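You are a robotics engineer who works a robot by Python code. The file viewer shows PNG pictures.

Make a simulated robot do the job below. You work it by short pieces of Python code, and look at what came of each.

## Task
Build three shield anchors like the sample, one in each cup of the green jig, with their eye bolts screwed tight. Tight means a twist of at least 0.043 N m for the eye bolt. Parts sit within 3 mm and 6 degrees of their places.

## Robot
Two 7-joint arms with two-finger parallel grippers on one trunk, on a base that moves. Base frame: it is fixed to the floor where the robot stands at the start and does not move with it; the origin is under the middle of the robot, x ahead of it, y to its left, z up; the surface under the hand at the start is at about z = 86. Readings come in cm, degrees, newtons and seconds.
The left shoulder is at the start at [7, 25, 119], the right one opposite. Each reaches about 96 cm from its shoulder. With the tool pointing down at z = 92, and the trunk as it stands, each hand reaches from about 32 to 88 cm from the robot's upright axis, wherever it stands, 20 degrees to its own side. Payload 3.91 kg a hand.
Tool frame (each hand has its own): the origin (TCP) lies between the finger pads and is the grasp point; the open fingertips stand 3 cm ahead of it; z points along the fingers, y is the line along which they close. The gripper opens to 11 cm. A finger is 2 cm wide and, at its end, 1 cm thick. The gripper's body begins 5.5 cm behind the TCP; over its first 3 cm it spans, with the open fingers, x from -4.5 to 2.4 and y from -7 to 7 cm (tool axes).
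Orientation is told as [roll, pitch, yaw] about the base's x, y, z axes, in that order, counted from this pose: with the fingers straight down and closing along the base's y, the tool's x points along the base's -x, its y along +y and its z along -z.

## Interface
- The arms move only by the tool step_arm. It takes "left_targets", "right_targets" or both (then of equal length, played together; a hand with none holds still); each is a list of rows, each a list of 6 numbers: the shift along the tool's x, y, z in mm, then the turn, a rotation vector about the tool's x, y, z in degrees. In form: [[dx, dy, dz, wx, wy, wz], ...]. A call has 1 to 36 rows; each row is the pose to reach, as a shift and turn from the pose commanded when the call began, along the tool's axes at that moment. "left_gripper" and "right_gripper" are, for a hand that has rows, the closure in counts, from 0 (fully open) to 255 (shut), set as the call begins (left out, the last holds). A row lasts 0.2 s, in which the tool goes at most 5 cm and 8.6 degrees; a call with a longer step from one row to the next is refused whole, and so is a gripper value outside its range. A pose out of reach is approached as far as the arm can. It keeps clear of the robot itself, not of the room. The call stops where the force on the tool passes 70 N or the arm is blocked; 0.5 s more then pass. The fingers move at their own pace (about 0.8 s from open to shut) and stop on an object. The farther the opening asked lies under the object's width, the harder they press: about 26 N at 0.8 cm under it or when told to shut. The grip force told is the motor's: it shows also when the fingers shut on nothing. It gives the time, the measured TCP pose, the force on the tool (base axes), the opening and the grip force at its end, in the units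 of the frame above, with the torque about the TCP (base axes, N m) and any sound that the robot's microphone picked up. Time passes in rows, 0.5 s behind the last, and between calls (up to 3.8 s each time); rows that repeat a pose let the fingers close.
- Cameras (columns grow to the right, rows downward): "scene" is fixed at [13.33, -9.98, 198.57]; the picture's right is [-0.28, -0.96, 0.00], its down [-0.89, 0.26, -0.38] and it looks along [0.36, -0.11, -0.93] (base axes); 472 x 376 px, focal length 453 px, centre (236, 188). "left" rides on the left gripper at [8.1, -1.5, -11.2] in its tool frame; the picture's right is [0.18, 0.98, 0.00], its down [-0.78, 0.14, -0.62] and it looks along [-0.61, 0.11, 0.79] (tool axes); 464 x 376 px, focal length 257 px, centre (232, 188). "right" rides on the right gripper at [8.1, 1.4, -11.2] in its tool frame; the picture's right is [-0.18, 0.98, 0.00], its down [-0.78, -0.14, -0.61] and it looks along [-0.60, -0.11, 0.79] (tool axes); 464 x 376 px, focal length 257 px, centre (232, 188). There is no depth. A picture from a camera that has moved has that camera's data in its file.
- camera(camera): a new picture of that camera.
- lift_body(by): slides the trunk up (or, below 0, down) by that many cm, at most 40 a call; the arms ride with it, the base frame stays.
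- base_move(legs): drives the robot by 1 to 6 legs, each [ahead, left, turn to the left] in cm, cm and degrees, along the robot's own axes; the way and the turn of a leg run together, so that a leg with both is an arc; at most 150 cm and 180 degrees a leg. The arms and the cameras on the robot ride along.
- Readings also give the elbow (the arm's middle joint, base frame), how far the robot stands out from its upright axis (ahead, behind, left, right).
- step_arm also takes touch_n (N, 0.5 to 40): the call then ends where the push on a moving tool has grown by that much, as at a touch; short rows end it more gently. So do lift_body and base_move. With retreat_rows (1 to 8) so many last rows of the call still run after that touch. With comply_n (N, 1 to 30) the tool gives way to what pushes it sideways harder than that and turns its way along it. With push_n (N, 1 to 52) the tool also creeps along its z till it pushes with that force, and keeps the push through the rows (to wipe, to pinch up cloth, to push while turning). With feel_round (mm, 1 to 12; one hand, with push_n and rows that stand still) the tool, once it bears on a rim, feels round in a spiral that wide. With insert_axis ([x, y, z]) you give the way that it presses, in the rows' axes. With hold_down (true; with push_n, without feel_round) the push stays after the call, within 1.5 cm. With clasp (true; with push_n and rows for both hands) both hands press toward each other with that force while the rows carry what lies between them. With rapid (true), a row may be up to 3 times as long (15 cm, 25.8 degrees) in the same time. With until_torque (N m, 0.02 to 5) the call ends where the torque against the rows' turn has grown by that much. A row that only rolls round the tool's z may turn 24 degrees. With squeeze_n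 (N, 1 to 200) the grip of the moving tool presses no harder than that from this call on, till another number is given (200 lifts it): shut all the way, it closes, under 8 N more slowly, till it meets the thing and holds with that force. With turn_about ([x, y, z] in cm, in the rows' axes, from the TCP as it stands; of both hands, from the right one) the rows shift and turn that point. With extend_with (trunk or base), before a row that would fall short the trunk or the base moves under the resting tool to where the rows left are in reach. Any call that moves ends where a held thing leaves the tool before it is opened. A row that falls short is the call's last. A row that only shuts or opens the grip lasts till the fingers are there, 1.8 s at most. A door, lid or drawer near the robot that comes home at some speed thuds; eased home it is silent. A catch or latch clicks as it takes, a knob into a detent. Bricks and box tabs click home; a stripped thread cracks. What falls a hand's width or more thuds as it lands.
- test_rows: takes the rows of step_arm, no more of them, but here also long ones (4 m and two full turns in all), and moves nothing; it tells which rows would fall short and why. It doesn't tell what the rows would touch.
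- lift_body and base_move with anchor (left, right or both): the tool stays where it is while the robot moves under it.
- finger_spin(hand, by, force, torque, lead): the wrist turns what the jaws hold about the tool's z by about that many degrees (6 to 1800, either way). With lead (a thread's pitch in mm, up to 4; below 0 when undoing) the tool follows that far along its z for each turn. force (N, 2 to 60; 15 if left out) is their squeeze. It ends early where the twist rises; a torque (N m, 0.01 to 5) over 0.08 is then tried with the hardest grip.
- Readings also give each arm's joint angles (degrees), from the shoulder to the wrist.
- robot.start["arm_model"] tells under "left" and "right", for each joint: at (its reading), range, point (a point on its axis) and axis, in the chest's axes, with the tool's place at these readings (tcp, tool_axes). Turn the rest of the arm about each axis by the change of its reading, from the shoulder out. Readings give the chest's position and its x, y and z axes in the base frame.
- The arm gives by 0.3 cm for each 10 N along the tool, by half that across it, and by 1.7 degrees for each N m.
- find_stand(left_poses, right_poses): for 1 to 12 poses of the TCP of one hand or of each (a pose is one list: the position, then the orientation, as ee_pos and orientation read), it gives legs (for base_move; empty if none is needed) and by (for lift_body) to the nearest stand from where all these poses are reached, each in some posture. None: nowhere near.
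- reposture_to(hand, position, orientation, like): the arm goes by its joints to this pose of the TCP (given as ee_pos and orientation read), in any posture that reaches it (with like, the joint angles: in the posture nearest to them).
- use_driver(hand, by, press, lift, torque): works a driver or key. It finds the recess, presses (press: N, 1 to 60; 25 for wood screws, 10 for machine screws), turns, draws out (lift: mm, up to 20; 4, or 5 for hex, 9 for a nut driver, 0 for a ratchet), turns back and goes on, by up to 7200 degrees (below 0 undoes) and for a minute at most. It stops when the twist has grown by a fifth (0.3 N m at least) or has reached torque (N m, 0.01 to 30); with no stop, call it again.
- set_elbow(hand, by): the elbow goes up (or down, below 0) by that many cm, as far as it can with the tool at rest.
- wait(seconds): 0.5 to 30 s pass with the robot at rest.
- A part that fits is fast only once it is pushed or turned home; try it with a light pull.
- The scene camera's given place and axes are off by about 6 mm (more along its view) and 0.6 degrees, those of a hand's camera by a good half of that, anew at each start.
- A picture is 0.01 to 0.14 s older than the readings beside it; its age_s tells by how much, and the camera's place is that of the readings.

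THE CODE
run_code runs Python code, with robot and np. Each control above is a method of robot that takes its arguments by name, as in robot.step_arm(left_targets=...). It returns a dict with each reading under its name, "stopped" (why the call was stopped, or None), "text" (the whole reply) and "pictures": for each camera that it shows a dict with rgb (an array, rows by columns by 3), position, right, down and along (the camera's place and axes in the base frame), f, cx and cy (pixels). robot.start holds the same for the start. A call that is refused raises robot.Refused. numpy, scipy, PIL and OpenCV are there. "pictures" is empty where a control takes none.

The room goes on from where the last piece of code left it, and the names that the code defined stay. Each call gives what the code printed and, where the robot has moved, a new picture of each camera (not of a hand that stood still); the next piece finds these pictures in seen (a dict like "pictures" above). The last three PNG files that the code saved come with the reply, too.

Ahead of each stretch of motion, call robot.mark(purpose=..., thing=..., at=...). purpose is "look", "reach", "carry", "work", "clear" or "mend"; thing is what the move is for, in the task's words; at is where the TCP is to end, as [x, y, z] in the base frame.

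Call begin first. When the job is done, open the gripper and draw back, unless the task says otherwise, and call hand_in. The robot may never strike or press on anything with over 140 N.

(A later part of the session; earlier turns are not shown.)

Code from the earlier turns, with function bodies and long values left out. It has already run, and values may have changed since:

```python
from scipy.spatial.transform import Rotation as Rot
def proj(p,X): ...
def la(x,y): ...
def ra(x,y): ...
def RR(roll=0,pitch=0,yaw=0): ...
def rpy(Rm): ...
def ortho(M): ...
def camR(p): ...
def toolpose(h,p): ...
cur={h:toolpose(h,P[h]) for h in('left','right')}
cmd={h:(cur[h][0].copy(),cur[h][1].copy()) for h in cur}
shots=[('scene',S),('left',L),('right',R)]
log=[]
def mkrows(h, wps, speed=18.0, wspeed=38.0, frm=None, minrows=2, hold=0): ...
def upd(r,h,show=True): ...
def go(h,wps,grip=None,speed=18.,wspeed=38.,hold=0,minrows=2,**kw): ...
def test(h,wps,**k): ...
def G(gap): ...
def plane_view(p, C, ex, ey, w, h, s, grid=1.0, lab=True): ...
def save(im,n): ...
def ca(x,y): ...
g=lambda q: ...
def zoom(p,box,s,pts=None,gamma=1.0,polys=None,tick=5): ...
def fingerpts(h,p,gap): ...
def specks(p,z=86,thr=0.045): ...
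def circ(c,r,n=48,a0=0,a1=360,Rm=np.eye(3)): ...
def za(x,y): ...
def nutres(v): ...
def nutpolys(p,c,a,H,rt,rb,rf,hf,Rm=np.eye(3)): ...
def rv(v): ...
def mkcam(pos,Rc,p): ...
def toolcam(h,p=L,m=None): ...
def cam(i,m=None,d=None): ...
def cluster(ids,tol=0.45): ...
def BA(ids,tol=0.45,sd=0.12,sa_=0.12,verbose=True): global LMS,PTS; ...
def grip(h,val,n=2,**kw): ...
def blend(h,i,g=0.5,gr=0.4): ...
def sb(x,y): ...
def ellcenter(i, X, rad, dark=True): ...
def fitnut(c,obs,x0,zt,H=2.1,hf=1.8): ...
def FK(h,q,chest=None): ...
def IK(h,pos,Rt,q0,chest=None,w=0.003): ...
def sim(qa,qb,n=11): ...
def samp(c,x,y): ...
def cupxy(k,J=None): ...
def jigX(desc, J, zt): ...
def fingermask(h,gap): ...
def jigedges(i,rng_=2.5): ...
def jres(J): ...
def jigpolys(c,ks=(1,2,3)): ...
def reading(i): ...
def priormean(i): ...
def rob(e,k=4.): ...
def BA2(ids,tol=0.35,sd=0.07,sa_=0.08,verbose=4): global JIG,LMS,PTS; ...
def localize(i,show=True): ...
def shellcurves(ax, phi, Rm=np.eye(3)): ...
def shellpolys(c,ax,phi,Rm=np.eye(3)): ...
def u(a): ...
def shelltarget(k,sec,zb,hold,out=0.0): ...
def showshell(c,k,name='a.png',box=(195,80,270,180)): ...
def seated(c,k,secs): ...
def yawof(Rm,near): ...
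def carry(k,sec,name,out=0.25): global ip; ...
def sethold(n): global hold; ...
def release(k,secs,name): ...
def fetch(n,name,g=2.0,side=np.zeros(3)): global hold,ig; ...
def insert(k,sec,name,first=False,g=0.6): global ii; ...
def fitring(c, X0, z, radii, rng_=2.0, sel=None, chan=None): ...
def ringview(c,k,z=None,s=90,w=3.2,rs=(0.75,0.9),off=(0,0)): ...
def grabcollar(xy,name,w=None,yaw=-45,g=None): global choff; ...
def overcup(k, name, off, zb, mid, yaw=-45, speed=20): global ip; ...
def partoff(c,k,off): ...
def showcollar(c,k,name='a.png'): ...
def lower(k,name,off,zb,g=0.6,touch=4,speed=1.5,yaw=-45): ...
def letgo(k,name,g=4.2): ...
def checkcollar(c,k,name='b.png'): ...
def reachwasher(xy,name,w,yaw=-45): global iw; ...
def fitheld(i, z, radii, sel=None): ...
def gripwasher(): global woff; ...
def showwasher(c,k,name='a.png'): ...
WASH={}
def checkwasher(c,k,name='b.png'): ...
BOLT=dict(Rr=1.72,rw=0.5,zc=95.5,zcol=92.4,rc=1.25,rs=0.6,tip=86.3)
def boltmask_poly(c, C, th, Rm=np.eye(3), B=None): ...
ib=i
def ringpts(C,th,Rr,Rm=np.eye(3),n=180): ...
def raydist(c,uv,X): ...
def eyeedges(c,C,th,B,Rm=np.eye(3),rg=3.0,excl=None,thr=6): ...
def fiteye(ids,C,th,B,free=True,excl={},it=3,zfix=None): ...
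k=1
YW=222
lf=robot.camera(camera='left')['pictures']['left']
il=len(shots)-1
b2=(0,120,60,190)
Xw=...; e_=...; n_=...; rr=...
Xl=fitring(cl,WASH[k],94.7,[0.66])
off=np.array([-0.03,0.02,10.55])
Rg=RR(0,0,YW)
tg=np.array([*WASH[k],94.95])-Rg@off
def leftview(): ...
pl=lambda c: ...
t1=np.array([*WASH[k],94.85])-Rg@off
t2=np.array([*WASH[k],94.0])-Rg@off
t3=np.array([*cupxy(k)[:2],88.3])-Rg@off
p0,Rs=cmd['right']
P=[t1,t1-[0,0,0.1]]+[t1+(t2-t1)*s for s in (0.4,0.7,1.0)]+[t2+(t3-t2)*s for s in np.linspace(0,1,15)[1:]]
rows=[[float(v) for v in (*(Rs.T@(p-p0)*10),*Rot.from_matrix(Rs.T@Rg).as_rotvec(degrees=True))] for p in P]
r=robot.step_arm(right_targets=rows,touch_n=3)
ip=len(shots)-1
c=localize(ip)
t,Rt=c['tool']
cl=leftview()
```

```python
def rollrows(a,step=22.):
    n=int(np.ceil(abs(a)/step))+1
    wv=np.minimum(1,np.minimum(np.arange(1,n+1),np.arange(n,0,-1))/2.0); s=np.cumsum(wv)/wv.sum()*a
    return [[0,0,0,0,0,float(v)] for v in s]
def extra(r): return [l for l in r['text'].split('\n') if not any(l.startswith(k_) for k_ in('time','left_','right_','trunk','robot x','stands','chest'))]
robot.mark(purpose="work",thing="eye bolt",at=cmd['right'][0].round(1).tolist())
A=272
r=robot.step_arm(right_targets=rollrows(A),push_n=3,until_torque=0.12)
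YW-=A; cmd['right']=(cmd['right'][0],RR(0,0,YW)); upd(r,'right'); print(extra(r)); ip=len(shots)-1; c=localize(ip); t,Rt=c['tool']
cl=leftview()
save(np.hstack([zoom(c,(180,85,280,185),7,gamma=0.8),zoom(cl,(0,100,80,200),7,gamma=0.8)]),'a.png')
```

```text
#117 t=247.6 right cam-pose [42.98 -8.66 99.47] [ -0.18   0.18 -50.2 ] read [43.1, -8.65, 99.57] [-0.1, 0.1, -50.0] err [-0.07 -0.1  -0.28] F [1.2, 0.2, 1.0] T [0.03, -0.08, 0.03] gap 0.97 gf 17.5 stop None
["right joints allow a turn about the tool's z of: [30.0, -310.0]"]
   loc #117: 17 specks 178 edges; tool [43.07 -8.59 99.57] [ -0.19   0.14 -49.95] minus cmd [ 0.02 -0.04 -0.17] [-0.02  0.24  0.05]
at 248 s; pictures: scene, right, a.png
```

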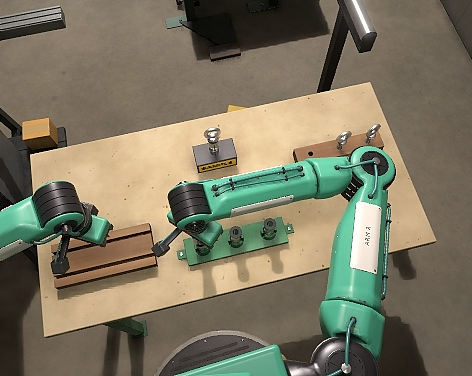

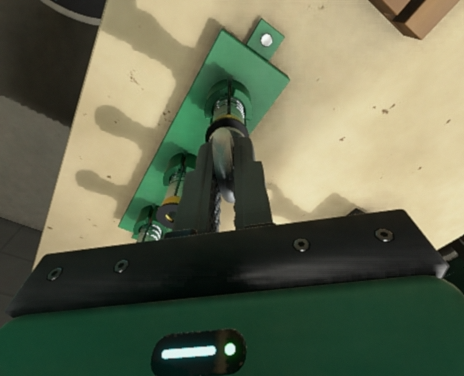

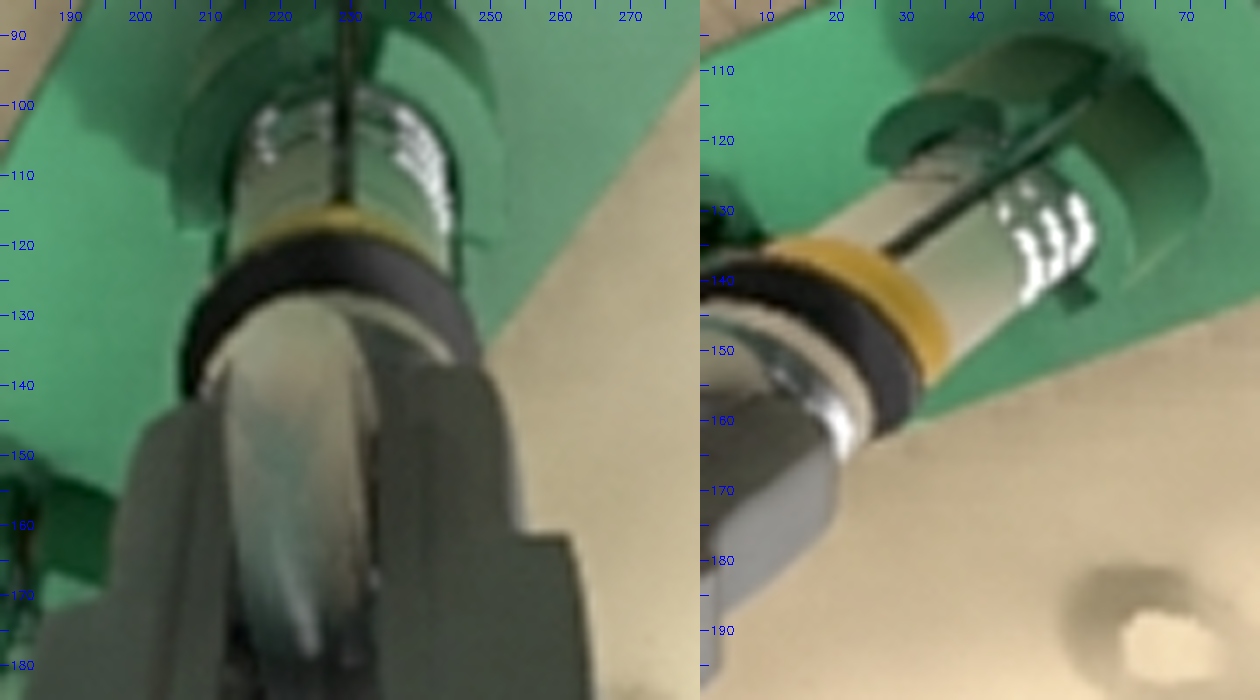

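```python
Z6=[[0.]*6]
def back(a=180,g=5.4,dz=0.):
    global YW
    rows=rollrows(-a)
    for j,r_ in enumerate(rows): r_[2]=10*dz*(j+1)/len(rows)
    r=robot.step_arm(right_targets=Z6+rows,right_gripper=int(round(G(g))))
    YW+=a; cmd['right']=(cmd['right'][0]-[0,0,dz],RR(0,0,YW)); upd(r,'right'); e=[l for l in extra(r) if 'allow' not in l]
    if e: print(e)
    return r
def turn(a=180,tq=0.09,step=22.,push=3,close=True):
    global YW
    kw=dict(right_gripper=255) if close else {}
    if push: kw['push_n']=push
    r=robot.step_arm(right_targets=(Z6 if close else [])+rollrows(a,step),until_torque=tq,**kw)
    upd(r,'right'); i=len(shots)-1
    y=rpy(cur['right'][1])[2]; YW=YW-a if not r['stopped'] else y+360*round((YW-a/2-y)/360)
    cmd['right']=(np.r_[cmd['right'][0][:2],cur['right'][0][2]],RR(0,0,YW)); e=[l for l in extra(r) if 'allow' not in l]
    if e: print(e)
    c=localize(i); cmd['right'][0][2]=c['tool'][0][2]
    return r,c
cmd['right'][0][2]=t[2]
robot.mark(purpose="work",thing="eye bolt",at=cmd['right'][0].round(1).tolist())
r=back(); c0=localize(len(shots)-1); cl0=leftview()
t,Rt=c0['tool']; xe,ed,_=fiteye([len(shots)-1],[t[0],t[1],t[2]-1.72],YW,BOLT,free=False,zfix=0.02); print('eye',xe.round(2),'in tool',(Rt.T@(xe[:3]-t)).round(2))
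save(np.hstack([zoom(c0,(150,85,310,225),5,gamma=0.8,polys=boltmask_poly(c0,xe[:3],xe[3])[:-2]),zoom(cl0,(0,100,80,200),7,gamma=0.8)]),'a.png')
```

```text
#118 t=250.7 right cam-pose [43.04 -8.51 99.4 ] [8.0000e-02 3.0000e-02 1.2994e+02] read [42.99, -8.46, 99.61] [0.1, -0.1, 129.9] err [-0.01  0.04 -0.17] F [0.9, -0.2, 0.0] T [-0.01, 0.01, -0.02] gap 5.38 gf 0.0 stop None
   loc #118: 15 specks 106 edges; tool [43.06 -8.51 99.53] [7.0000e-02 2.0000e-02 1.2994e+02] minus cmd [ 0.01  0.04 -0.05] [-0.06  0.04 -0.06]
eye [ 43.    -8.49  97.81 130.91   1.7    0.45] in tool [-0.06  0.04  1.72]
at 251 s; pictures: scene, right, a.png
```

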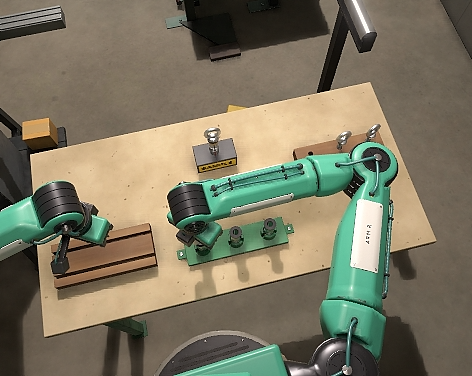

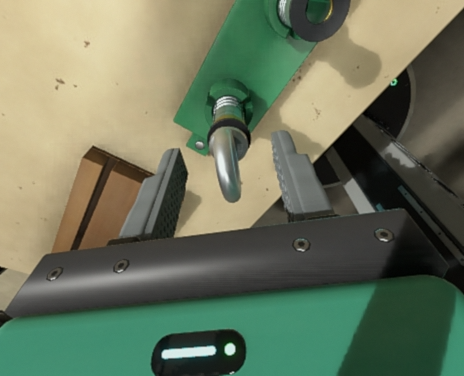

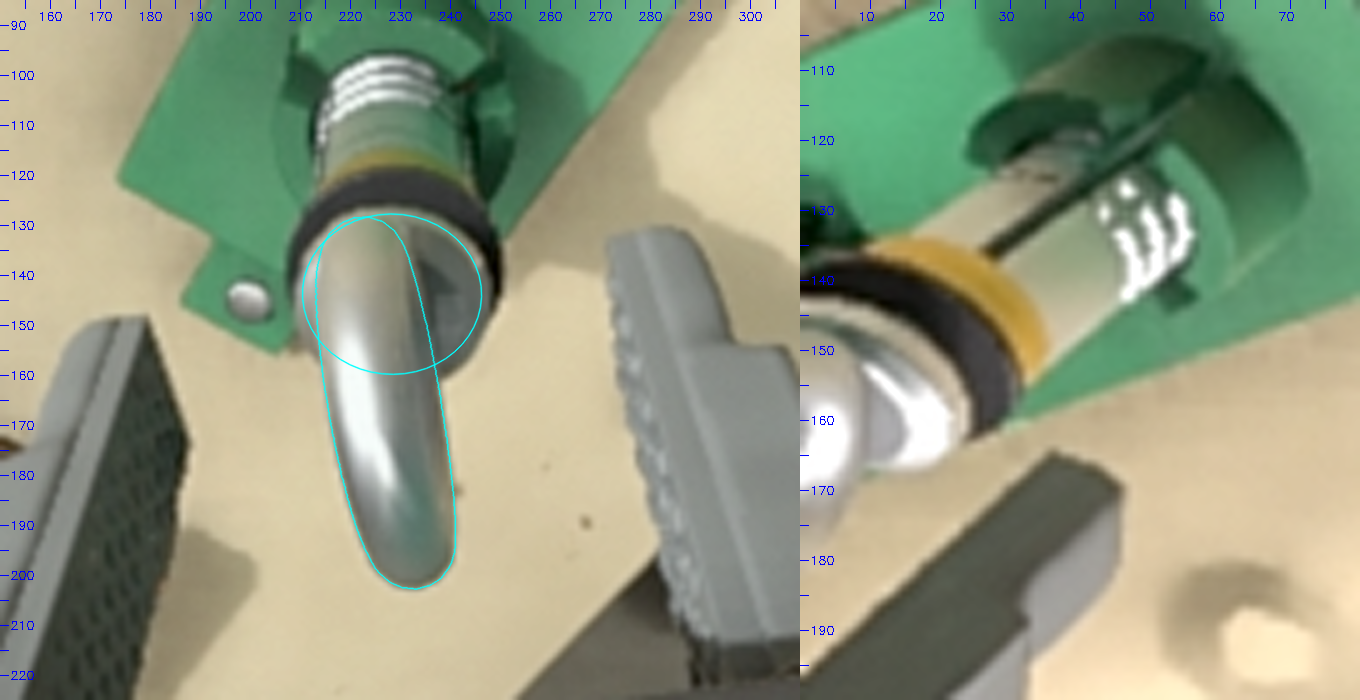

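```python
robot.mark(purpose="work",thing="eye bolt",at=cmd['right'][0].round(1).tolist())
ims=[zoom(cl0,(0,115,70,185),7,gamma=0.8)]
r,c=turn(); ims.append(zoom(leftview(),(0,115,70,185),7,gamma=0.8))
if not r['stopped']:
    back(); r,c=turn(); ims.append(zoom(leftview(),(0,115,70,185),7,gamma=0.8))
save(np.hstack(ims),'a.png')
```

```text
#119 t=255.2 right cam-pose [43.15 -8.5  99.4 ] [ -0.4   -0.29 -50.32] read [43.08, -8.54, 99.43] [-0.5, -0.1, -50.5] err [ 0.1   0.05 -0.17] F [0.5, -1.1, 2.8] T [-0.1, -0.06, 0.0] gap 0.94 gf 16.3 stop None
   loc #119: 18 specks 172 edges; tool [43.09 -8.51 99.39] [ -0.44  -0.22 -50.34] minus cmd [ 0.04  0.05 -0.01] [-0.45  0.2  -0.34]
#120 t=258.3 right cam-pose [43.02 -8.65 99.12] [ 3.0000e-01 -4.0000e-02  1.3005e+02] read [43.07, -8.48, 99.37] [0.3, 0.1, 130.0] err [-0.03 -0.1  -0.27] F [-0.4, 0.0, 0.7] T [0.04, 0.02, -0.01] gap 5.35 gf 0.0 stop None
#121 t=262.8 right cam-pose [43.03 -8.46 99.24] [-4.000e-02 -3.900e-01 -5.024e+01] read [43.04, -8.55, 99.15] [0.1, -0.4, -50.2] err [-0.02  0.1  -0.15] F [1.3, -1.0, 2.7] T [-0.12, -0.05, 0.03] gap 0.94 gf 17.5 stop None
   loc #121: 18 specks 174 edges; tool [43.01 -8.52 99.16] [-4.000e-02 -3.800e-01 -5.021e+01] minus cmd [-0.04  0.04 -0.07] [-0.32 -0.21 -0.21]
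at 263 s; pictures: scene, right, a.png
```

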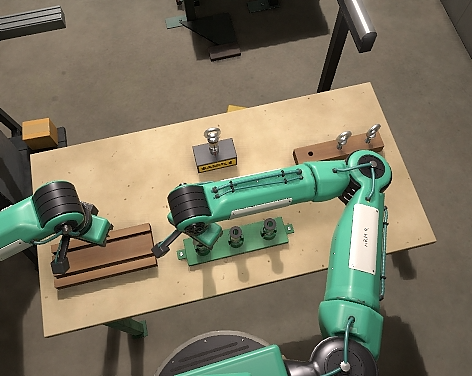

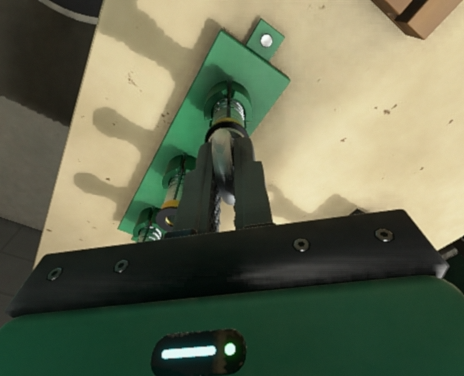

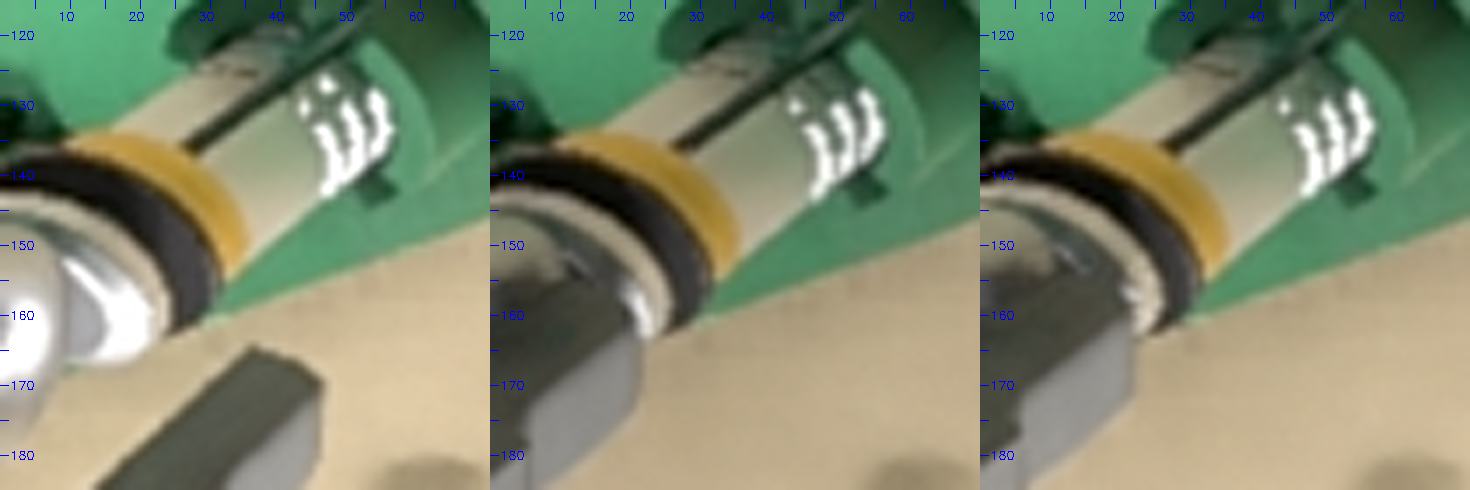

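```python
robot.mark(purpose="work",thing="eye bolt",at=cmd['right'][0].round(1).tolist())
r=back(); i1=len(shots)-1; c0=localize(i1); cl1=leftview()
t,Rt=c0['tool']; xe,ed,_=fiteye([i1],[t[0],t[1],t[2]-1.72],YW,BOLT,free=False,zfix=0.5); print('eye',xe.round(2),'in tool',(Rt.T@(xe[:3]-t)).round(2))
def eyez(i,xy,th):
    # eye height, with its xy fixed on the anchor's axis
    c=cam(i); t,Rt=c['tool']; xe,ed,_=fiteye([i],[t[0],t[1],t[2]-1.72],th,BOLT,free=False,zfix=0.02)
    d=xe[:3]-c['position']; s=np.dot(np.array(xy)-c['position'][:2],d[:2])/np.dot(d[:2],d[:2]); return (c['position']+s*d).round(2),round(xe[3],1)
print(eyez(118,cupxy(1)[:2],130),eyez(i1,cupxy(1)[:2],130))
pl=lambda c,zs:[proj(c,circ([*cupxy(1)[:2],z_],1.25)) for z_ in zs]
save(np.hstack([zoom(cl0,(0,125,50,180),12,gamma=0.8,polys=pl(cl0,[94.7,95.25])),zoom(cl1,(0,125,50,180),12,gamma=0.8,polys=pl(cl1,[94.7]))]),'a.png')
save(np.hstack([zoom(cam(118),(195,100,265,170),9,gamma=0.8),zoom(c0,(195,100,265,170),9,gamma=0.8)]),'b.png')
```

```text
#122 t=265.9 right cam-pose [42.93 -8.57 98.93] [1.8000e-01 7.0000e-02 1.3011e+02] read [43.08, -8.47, 99.06] [0.2, 0.1, 130.1] err [-0.12 -0.02 -0.24] F [1.3, 0.1, 0.0] T [-0.01, -0.01, 0.05] gap 5.35 gf 0.1 stop None
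   loc #122: 12 specks 104 edges; tool [43.03 -8.55 99.04] [1.1000e-01 1.1000e-01 1.3014e+02] minus cmd [-0.02  0.   -0.12] [-0.16  0.02  0.14]
eye [ 43.12  -8.64  97.87 130.19   1.7    0.45] in tool [ 0.12 -0.01  1.17]
(array([43.05, -8.59, 97.97]), np.float64(130.9)) (array([43.08, -8.57, 97.95]), np.float64(131.6))
at 266 s; pictures: scene, right, a.png, b.png
```

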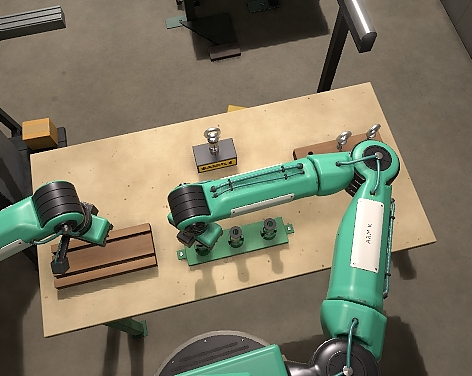

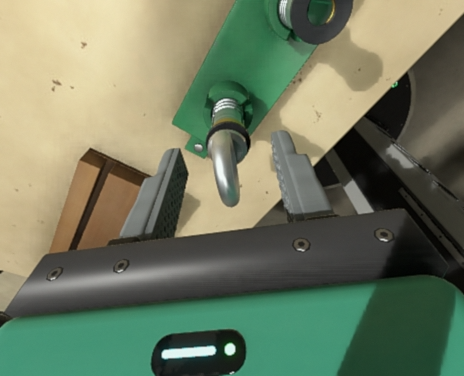

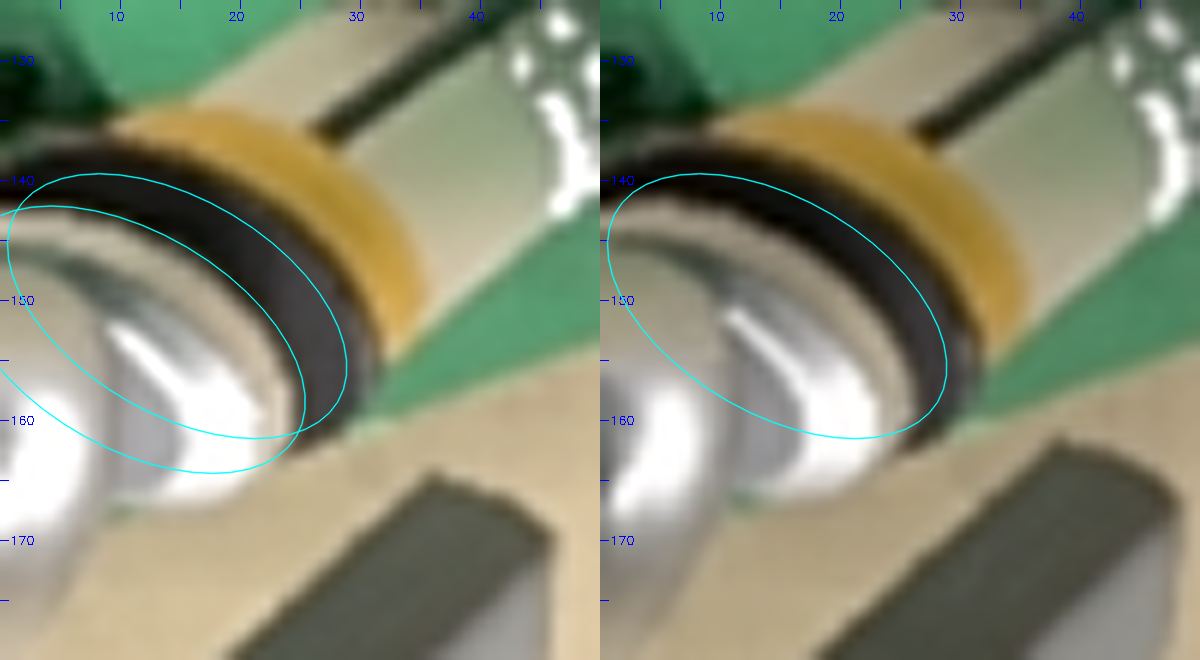

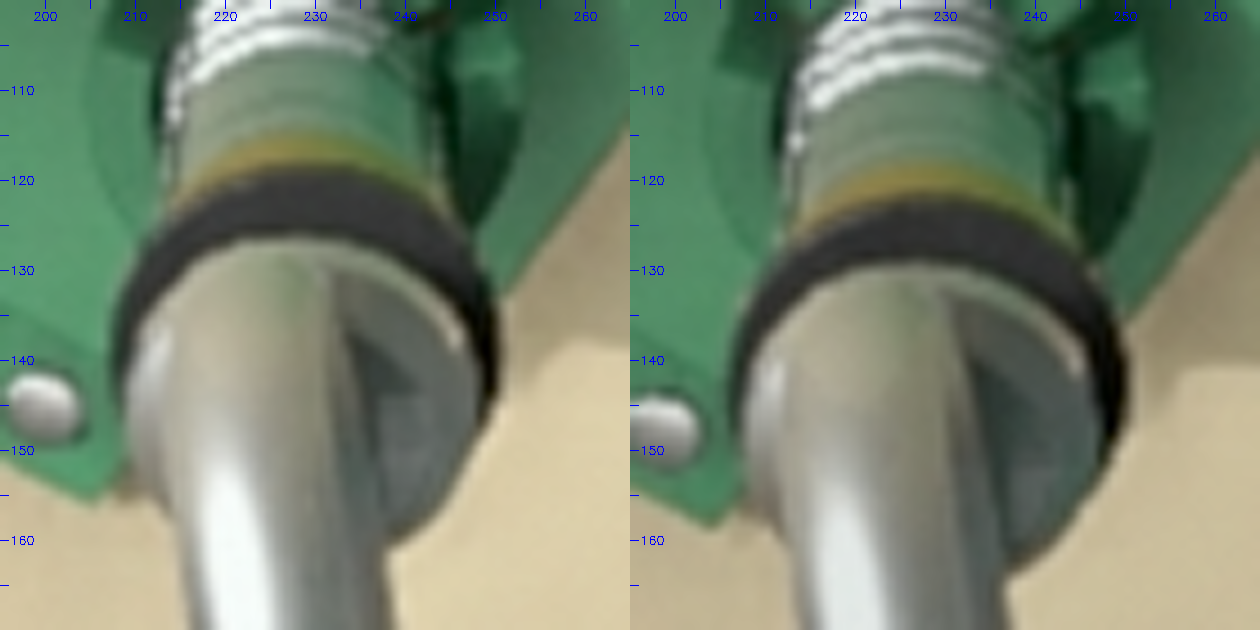

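```python
def turn(a=180,tq=0.07,step=22.,lead=0.175,close=True,dz0=0.,sq=None):
    # dz0: shift along the tool's z while the fingers close; the tool follows the thread's lead
    global YW
    kw=dict(right_gripper=255) if close else {}
    if sq: kw['squeeze_n']=sq
    rows=rollrows(a,step); z0=[[0,0,10*dz0,0,0,0]] if close else []
    rl=[[0,0,10*(dz0+lead*r_[5]/360),0,0,r_[5]] for r_ in rows]; dz=dz0+lead*a/360
    try: r=robot.step_arm(right_targets=z0+rl,until_torque=tq,**kw)
    except robot.Refused as e:
        print('refused:',e); raise
    upd(r,'right'); i=len(shots)-1
    y=rpy(cur['right'][1])[2]; YW=YW-a if not r['stopped'] else y+360*round((YW-a/2-y)/360)
    cmd['right']=(cmd['right'][0]-[0,0,dz],RR(0,0,YW)); e=[l for l in extra(r) if 'allow' not in l]
    if e: print(e)
    return r,localize(i)
cmd['right'][0][2]=99.04
rl=[[0,0,10*(0.175*r_[5]/360),0,0,r_[5]] for r_ in rollrows(180)]
print(robot.test_rows(right_targets=rl)['text'])
robot.mark(purpose="work",thing="eye bolt",at=[43.0,-8.6,99.1])
ims=[]
r,c=turn(dz0=-0.35,sq=12)
ims.append(zoom(leftview(),(0,125,50,180),7,gamma=0.8))
for s_ in range(3):
    if r['stopped']: break
    back(); r,c=turn(); ims.append(zoom(leftview(),(0,125,50,180),7,gamma=0.8,polys=pl(cl0,[94.7])))
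save(np.hstack(ims),'a.png')
```

```text
every row is in reach
#123 t=268.6 right cam-pose [43.13 -8.57 99.23] [-2.700e-01  3.000e-02 -5.021e+01] read [43.19, -8.65, 99.38] [-0.3, 0.0, -50.3] err [ 0.08 -0.02  0.19] F [1.6, -0.8, 2.4] T [0.0, -0.14, -0.02] gap 0.95 gf 13.8 stop None
   loc #123: 18 specks 169 edges; tool [43.04 -8.54 99.34] [-3.200e-01  2.000e-02 -5.022e+01] minus cmd [-0.01  0.02  0.04] [-0.19  0.26 -0.22]
#124 t=271.7 right cam-pose [42.98 -8.6  99.24] [1.4000e-01 3.0000e-02 1.2977e+02] read [43.09, -8.41, 99.47] [0.3, 0.0, 129.8] err [-0.08 -0.04 -0.06] F [-0.3, -0.2, -0.1] T [0.01, 0.0, 0.0] gap 5.38 gf 0.1 stop None
#125 t=276.8 right cam-pose [43.02 -8.55 99.35] [ -0.28  -0.22 -50.27] read [43.13, -8.54, 99.28] [-0.3, -0.1, -50.3] err [-0.03  0.    0.05] F [1.3, 0.1, 2.8] T [0.04, -0.2, 0.01] gap 0.95 gf 15.4 stop None
   loc #125: 16 specks 171 edges; tool [43.08 -8.48 99.28] [ -0.3   -0.18 -50.14] minus cmd [0.03 0.07 0.06] [-0.33  0.12 -0.14]
#126 t=280.0 right cam-pose [42.99 -8.44 99.21] [ 2.3000e-01 -6.0000e-02  1.3015e+02] read [43.09, -8.38, 99.28] [0.2, 0.0, 130.2] err [-0.06  0.11 -0.  ] F [0.4, -0.1, 0.7] T [-0.04, 0.02, 0.01] gap 5.38 gf 0.1 stop None
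#127 t=285.2 right cam-pose [43.02 -8.56 99.09] [ -0.27   0.   -50.23] read [43.0, -8.56, 99.23] [-0.2, 0.0, -50.3] err [-0.03 -0.   -0.13] F [-0.1, -0.2, 0.3] T [-0.04, -0.02, 0.0] gap 0.93 gf 14.3 stop None
   loc #127: 17 specks 168 edges; tool [43.06 -8.56 99.14] [ -0.28  -0.   -50.09] minus cmd [ 0.01 -0.01  0.01] [-0.18  0.21 -0.09]
#128 t=288.5 right cam-pose [42.88 -8.59 99.2 ] [9.0000e-02 2.4000e-01 1.3011e+02] read [42.95, -8.57, 99.09] [0.1, 0.4, 130.1] err [-0.17 -0.03  0.08] F [0.0, 0.8, 0.8] T [0.0, -0.02, -0.01] gap 5.35 gf 0.1 stop None
#129 t=293.3 right cam-pose [43.09 -8.55 99.02] [ -0.11  -0.55 -50.08] read [43.11, -8.49, 99.08] [-0.1, -0.5, -50.2] err [ 0.04  0.01 -0.11] F [1.8, -1.8, 2.7] T [-0.12, -0.1, 0.01] gap 0.95 gf 15.8 stop None
   loc #129: 14 specks 171 edges; tool [43.03 -8.47 99.06] [ -0.17  -0.53 -50.08] minus cmd [-0.02  0.08  0.02] [-0.51 -0.2  -0.08]
at 293 s; pictures: scene, right, a.png
```

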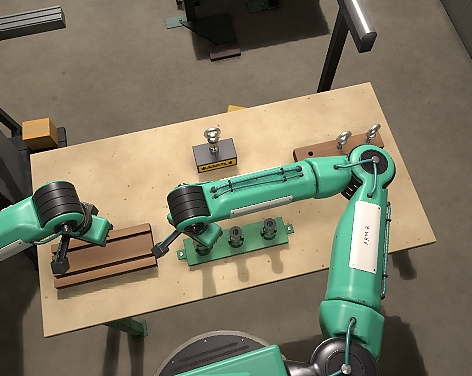

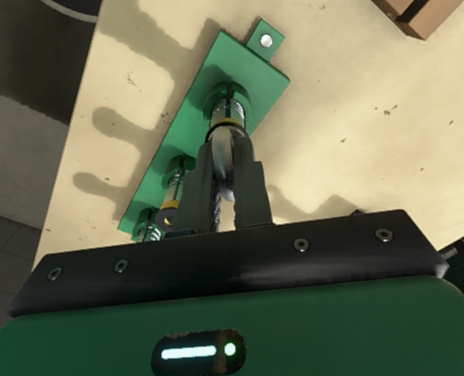

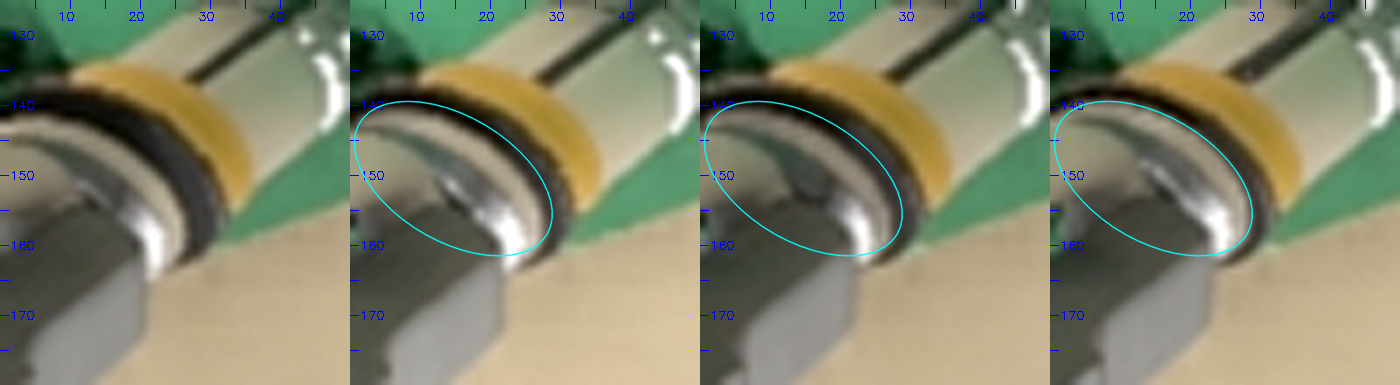

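```python
robot.mark(purpose="work",thing="eye bolt",at=[43.0,-8.6,99.0])
back(); cl1=leftview(); c0=cam(len(shots)-1)
r,c=turn(step=7.5,tq=0.07,sq=12); print('yaw',YW)
cl2=leftview()
save(np.hstack([zoom(cl1,(0,100,80,190),8,gamma=0.8),zoom(cl2,(0,100,80,190),8,gamma=0.8)]),'a.png')
save(np.hstack([zoom(c0,(190,85,270,170),8,gamma=0.8),zoom(c,(190,85,270,170),8,gamma=0.8)]),'b.png')
```

```text
#130 t=296.5 right cam-pose [43.06 -8.61 98.96] [ 4.1000e-01 -2.0000e-02  1.3016e+02] read [42.97, -8.52, 99.11] [0.4, 0.2, 130.0] err [ 0.01 -0.06 -0.08] F [-0.1, 0.0, -0.1] T [0.01, -0.01, 0.02] gap 5.35 gf 0.0 stop None
#131 t=302.3 right cam-pose [42.98 -8.58 99.01] [-0.19  0.16 43.51] read [43.01, -8.45, 99.04] [-0.2, 0.2, 43.6] err [-0.08 -0.03 -0.03] F [-0.5, -0.5, -1.2] T [-0.04, -0.03, -0.03] gap 0.97 gf 15.9 stop stopped in row 14 (right hand): the torque grew by the amount asked; the commanded pose is now the measured one
['stopped in row 14 (right hand): the torque grew by the amount asked; the commanded pose is now the measured one']
   loc #131: 14 specks 169 edges; tool [43.03 -8.54 99.04] [-0.27  0.17 43.57] minus cmd [-0.02  0.02  0.09] [-0.31 -0.06  0.06]
yaw 43.507894088828394
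at 302 s; pictures: scene, right, a.png, b.png
```

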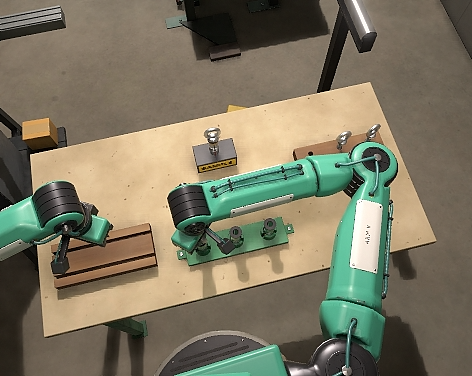

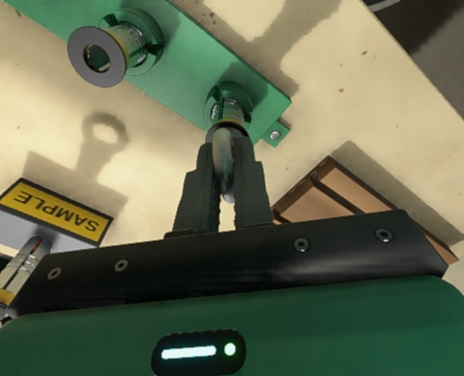

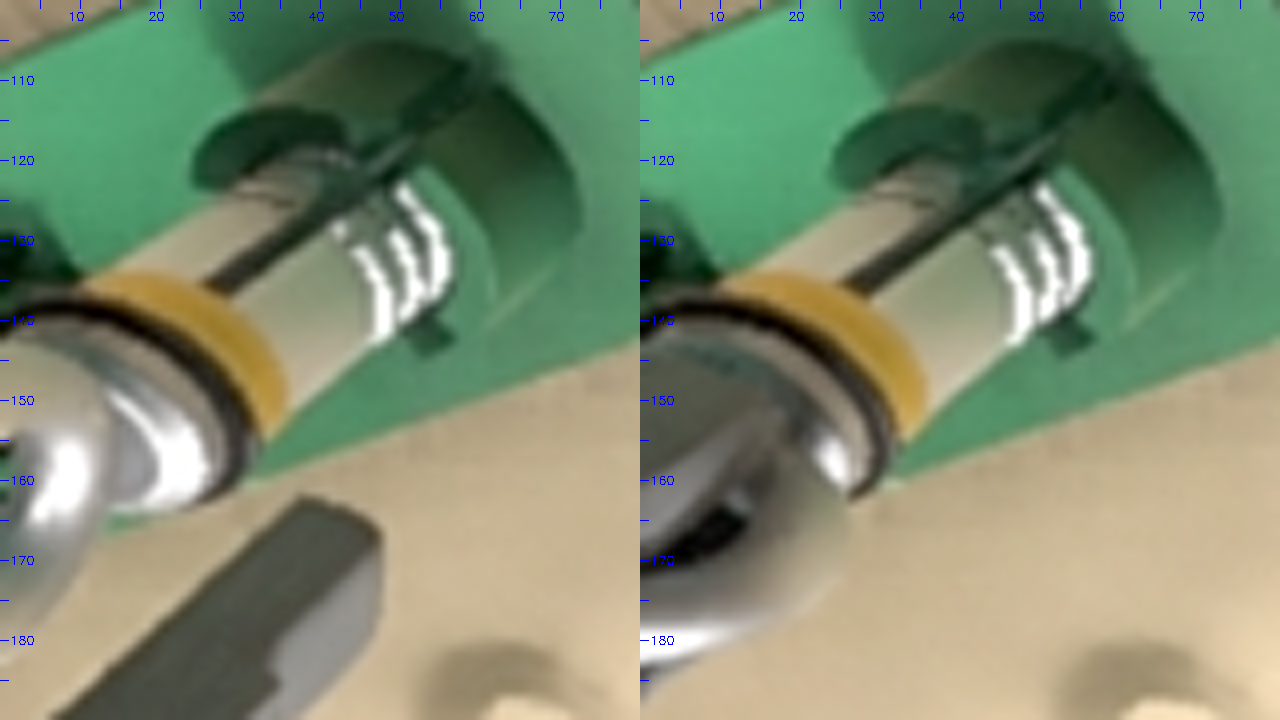

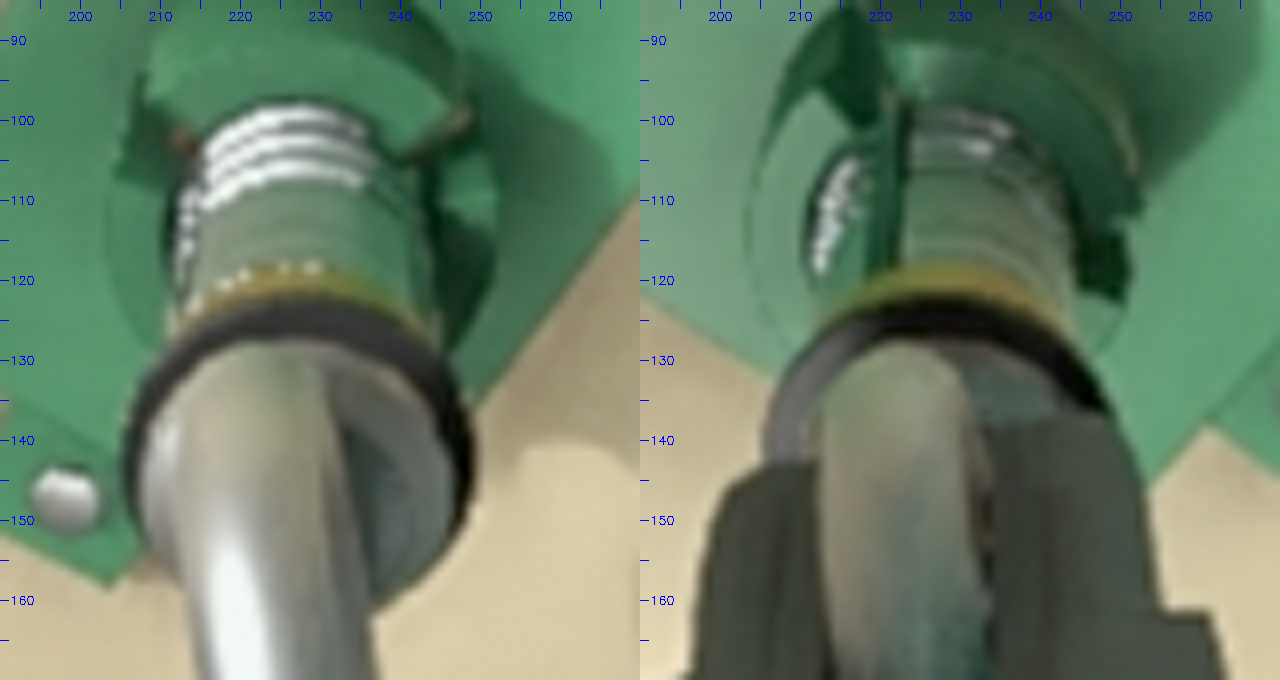

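```python
robot.mark(purpose="work",thing="eye bolt",at=[43.0,-8.6,99.0])
y0=YW
r=robot.step_arm(right_targets=[[0,0,0,0,0,1.0*j] for j in range(1,21)],until_torque=0.08)
upd(r,'right'); c=localize(len(shots)-1,show=True); print(extra(r)); YW=rpy(c['tool'][1])[2]; print('turned',y0-YW)
cmd['right']=(c['tool'][0].copy(),RR(0,0,YW))
```

```text
#132 t=304.1 right cam-pose [43.04 -8.53 98.96] [-0.09  0.39 39.06] read [43.04, -8.46, 99.04] [-0.1, 0.4, 39.2] err [-0.02  0.02  0.01] F [-0.7, -1.8, -0.4] T [-0.03, 0.03, 0.0] gap 0.97 gf 15.8 stop stopped in row 6 (right hand): the torque grew by the amount asked; the commanded pose is now the measured one
   loc #132: 8 specks 181 edges; tool [43.06 -8.55 99.03] [-0.2   0.38 39.14] minus cmd [0.01 0.   0.08] [-0.4   0.15 -4.36]
["right joints allow a turn about the tool's z of: [120.0, -220.0]", 'stopped in row 6 (right hand): the torque grew by the amount asked; the commanded pose is now the measured one']
turned 4.364740911833557
at 304 s; pictures: scene, right
```

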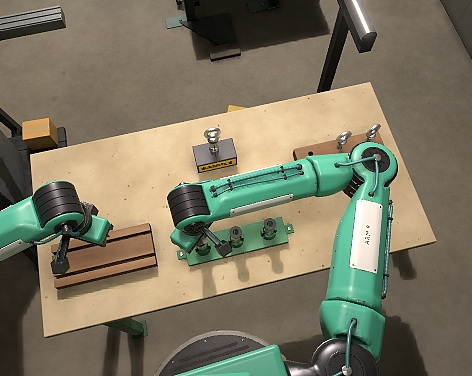

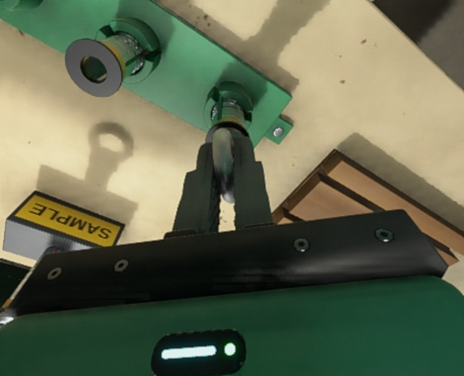

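```python
BOLT.update(rc=1.28,rs=0.58,zcol=92.65,tip=86.4)
xb={}
xb[2],ed2,_=fiteye([110,111,112,2,0],[58.88,-51.0,95.22],97,BOLT,free=False,zfix=0.03); print(xb[2].round(2),{k_:len(v) for k_,v in ed2.items()})
xb[3],ed3,_=fiteye([2,0],[58.45,-59.0,95.22],112,BOLT,free=False,zfix=0.03); print(xb[3].round(2),{k_:len(v) for k_,v in ed3.items()})
pl=lambda c,ks: sum([boltmask_poly(c,xb[k_][:3],xb[k_][3])[:-1] for k_ in ks],[])
save(np.hstack([zoom(cam(2),(190,130,290,190),8,polys=pl(cam(2),(2,3))),zoom(cam(111),(160,0,240,60),8,polys=pl(cam(111),(2,)))]),'a.png')
```

```text
[ 58.93 -50.97  95.26  97.66   1.7    0.46] {110: 47, 111: 70, 112: 71, 2: 51, 0: 23}
[ 58.54 -58.98  95.21 108.12   1.7    0.45] {2: 41, 0: 11}
at 304 s; pictures: a.png
```

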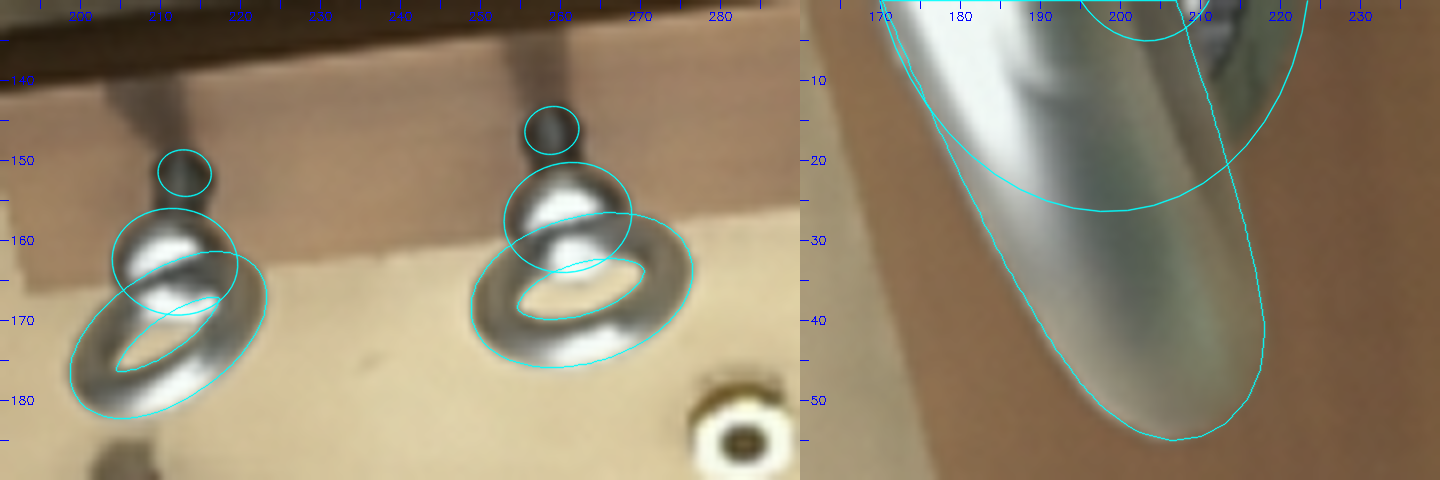

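```python
def tobolt(b):
    global ib
    p0,Rs=cmd['right']; th=xb[b][3]; Rg=RR(0,0,th); tg=np.r_[xb[b][:2],98.9]; d=tg-p0; d[2]=0; d/=np.linalg.norm(d)
    y0=rpy(Rs)[2]; y0=y0+360*round((YW-y0)/360)
    w=[(p0+[0,0,2.5],Rs),(np.r_[p0[:2]+0.3*d[:2],103.9],Rs),(np.r_[p0[:2]+5*d[:2],105.2],RR(0,0,y0+0.15*(th-y0))),(np.r_[tg[:2]-4*d[:2],103.4],RR(0,0,y0+0.93*(th-y0))),(np.r_[tg[:2],101.4],Rg),(tg,Rg)]
    tt=test('right',w,speed=16,wspeed=42)
    if not tt.startswith('every'): print(tt); return None
    robot.mark(purpose="reach",thing="eye bolt",at=tg.round(1).tolist())
    r=go('right',w,speed=16,wspeed=42,hold=1); ib=len(shots)-1; c=localize(ib); print(r['right_joint angles'])
    return c
robot.mark(purpose="clear",thing="eye bolt",at=cmd['right'][0].round(1).tolist())
r=grip('right',G(3.0),n=1); c=localize(len(shots)-1); cl3=leftview(); cA=c
c=tobolt(2)
x,ed,_=fiteye([ib],xb[2][:3],xb[2][3],BOLT,free=False,zfix=0.01); t,Rt=c['tool']; print(x.round(2),'eye in tool',(Rt.T@(x[:3]-t)).round(2))
cl4=leftview()
save(zoom(c,(150,70,320,240),5,gamma=0.8,polys=boltmask_poly(c,x[:3],x[3])[:-1]),'a.png')
save(np.hstack([zoom(cl4,(0,100,90,200),7,gamma=0.8),zoom(cA,(180,85,280,185),7,gamma=0.8)]),'b.png')
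```

```text
#133 t=304.8 right cam-pose [43.02 -8.57 99.  ] [-0.07  0.44 39.08] read [43.02, -8.5, 99.08] [0.0, 0.5, 39.2] err [-0.03 -0.02 -0.03] F [0.0, 0.4, 0.4] T [0.0, 0.01, -0.01] gap 3.04 gf 0.0 stop None
   loc #133: 14 specks 181 edges; tool [43.06 -8.6  99.06] [-0.13  0.45 39.15] minus cmd [-0.   -0.05  0.03] [-0.38  0.27  0.01]
#134 t=309.5 right cam-pose [ 58.85 -51.13  99.15] [ 0.16  0.19 97.62] read [58.96, -51.1, 99.29] [0.1, 0.1, 97.6] err [-0.08 -0.16  0.25] F [-0.5, 0.0, 0.7] T [-0.04, -0.01, 0.02] gap 3.04 gf 0.1 stop None
    ["right joints allow a turn about the tool's z of: [250.0, -90.0]"]
   loc #134: 9 specks 0 edges; tool [ 58.95 -51.13  99.23] [5.000e-02 1.800e-01 9.767e+01] minus cmd [ 0.03 -0.16  0.33] [-0.19  0.03  0.01]
[80.5, 68.8, -76.2, 89.3, 86.2, -94.8, -77.7]
[ 58.95 -50.95  95.26  97.47   1.7    0.45] eye in tool [-0.2  -0.03  3.97]
at 310 s; pictures: scene, right, a.png, b.png
```

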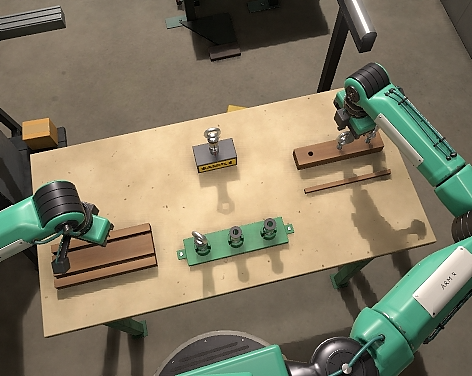

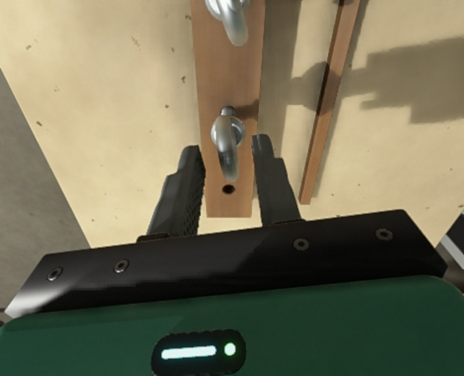

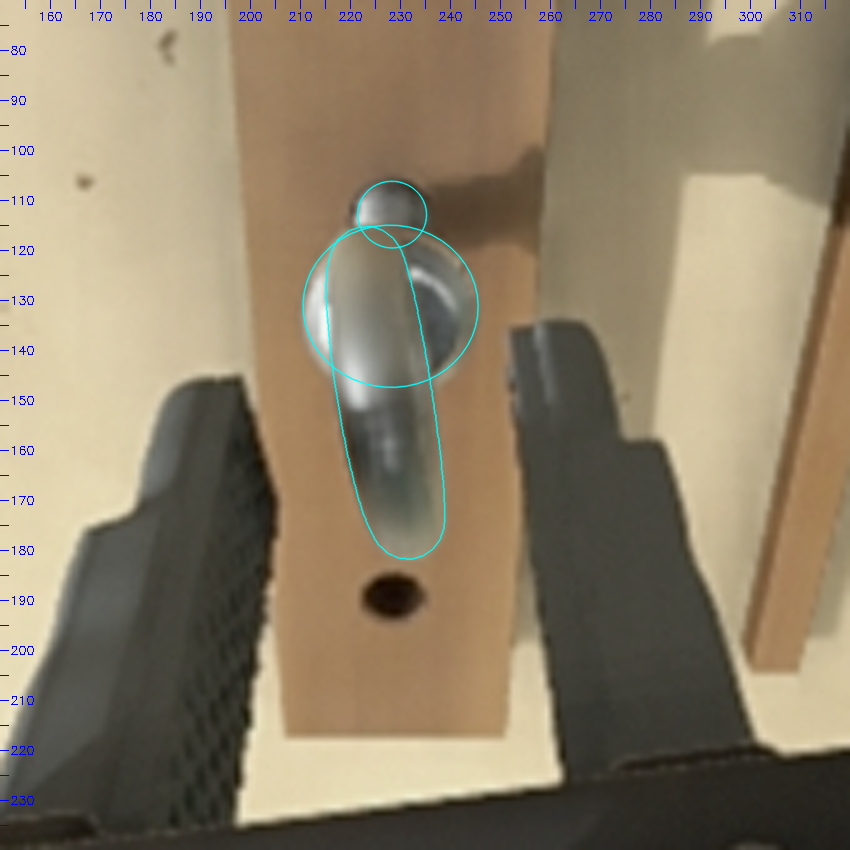

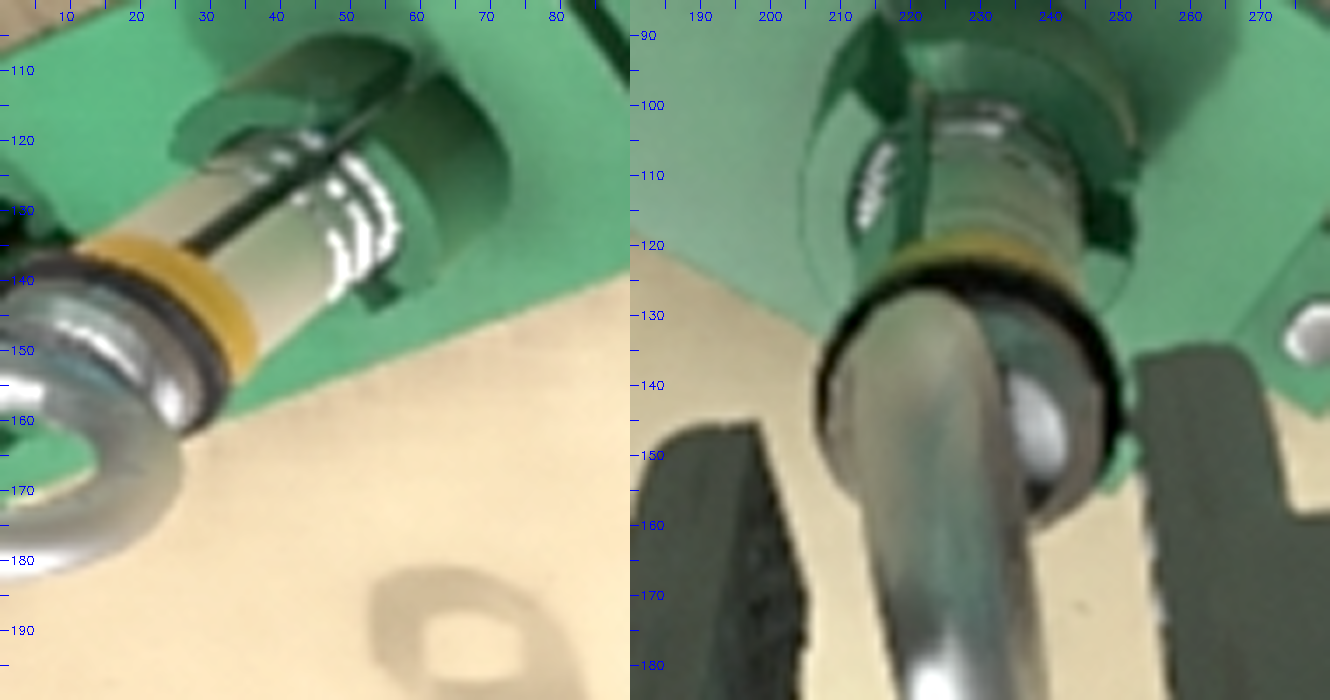

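```python
def takebolt(b,x):
    blend('right',ib,0.75,0.4); Rg=RR(0,0,x[3]); tg=np.r_[x[:2],96.98]
    robot.mark(purpose="reach",thing="eye bolt",at=tg.round(1).tolist())
    r=go('right',[(tg+[0,0,1.0],Rg),(tg,Rg)],grip=G(2.2),speed=5,hold=1); i=len(shots)-1; c=localize(i)
    xe,ed,_=fiteye([i],x[:3],x[3],BOLT,free=False,zfix=0.01); t,Rt=c['tool']; e=Rt.T@(xe[:3]-t); print(xe.round(2),'eye in tool',e.round(2))
    if abs(e[0])<0.13 and abs(e[1])<0.15 and 1.55<e[2]<2.0:
        r=grip('right',255,n=1,squeeze_n=20); c=localize(len(shots)-1)
    return c,e
x[3]=97.6
c,e2=takebolt(2,x)
save(zoom(c,(150,90,320,260),5,gamma=0.8),'a.png')
```

```text
#135 t=310.9 right cam-pose [ 58.86 -50.86  96.86] [ 0.15  0.16 97.74] read [59.0, -50.83, 96.92] [0.2, 0.0, 97.6] err [-0.09  0.08 -0.12] F [-0.4, -0.6, 0.1] T [-0.02, -0.04, 0.0] gap 2.27 gf 0.0 stop None
    ["right joints allow a turn about the tool's z of: [250.0, -90.0]"]
   loc #135: 9 specks 0 edges; tool [ 58.95 -50.94  96.97] [ 0.14  0.11 97.7 ] minus cmd [-0.    0.01 -0.01] [-0.12  0.12  0.1 ]
[ 58.94 -50.92  95.26  97.47   1.7    0.45] eye in tool [-0.02  0.01  1.7 ]
#136 t=312.7 right cam-pose [ 58.96 -50.94  96.99] [4.000e-01 3.000e-02 9.769e+01] read [58.96, -50.91, 96.96] [0.3, 0.0, 97.7] err [0.   0.01 0.01] F [0.0, 0.7, 1.6] T [0.06, 0.06, 0.01] gap 0.96 gf 17.2 stop None
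   loc #136: 10 specks 0 edges; tool [ 59.03 -50.91  97.  ] [2.700e-01 4.000e-02 9.768e+01] minus cmd [0.07 0.03 0.02] [-0.07  0.26  0.08]
at 313 s; pictures: scene, right, a.png
```

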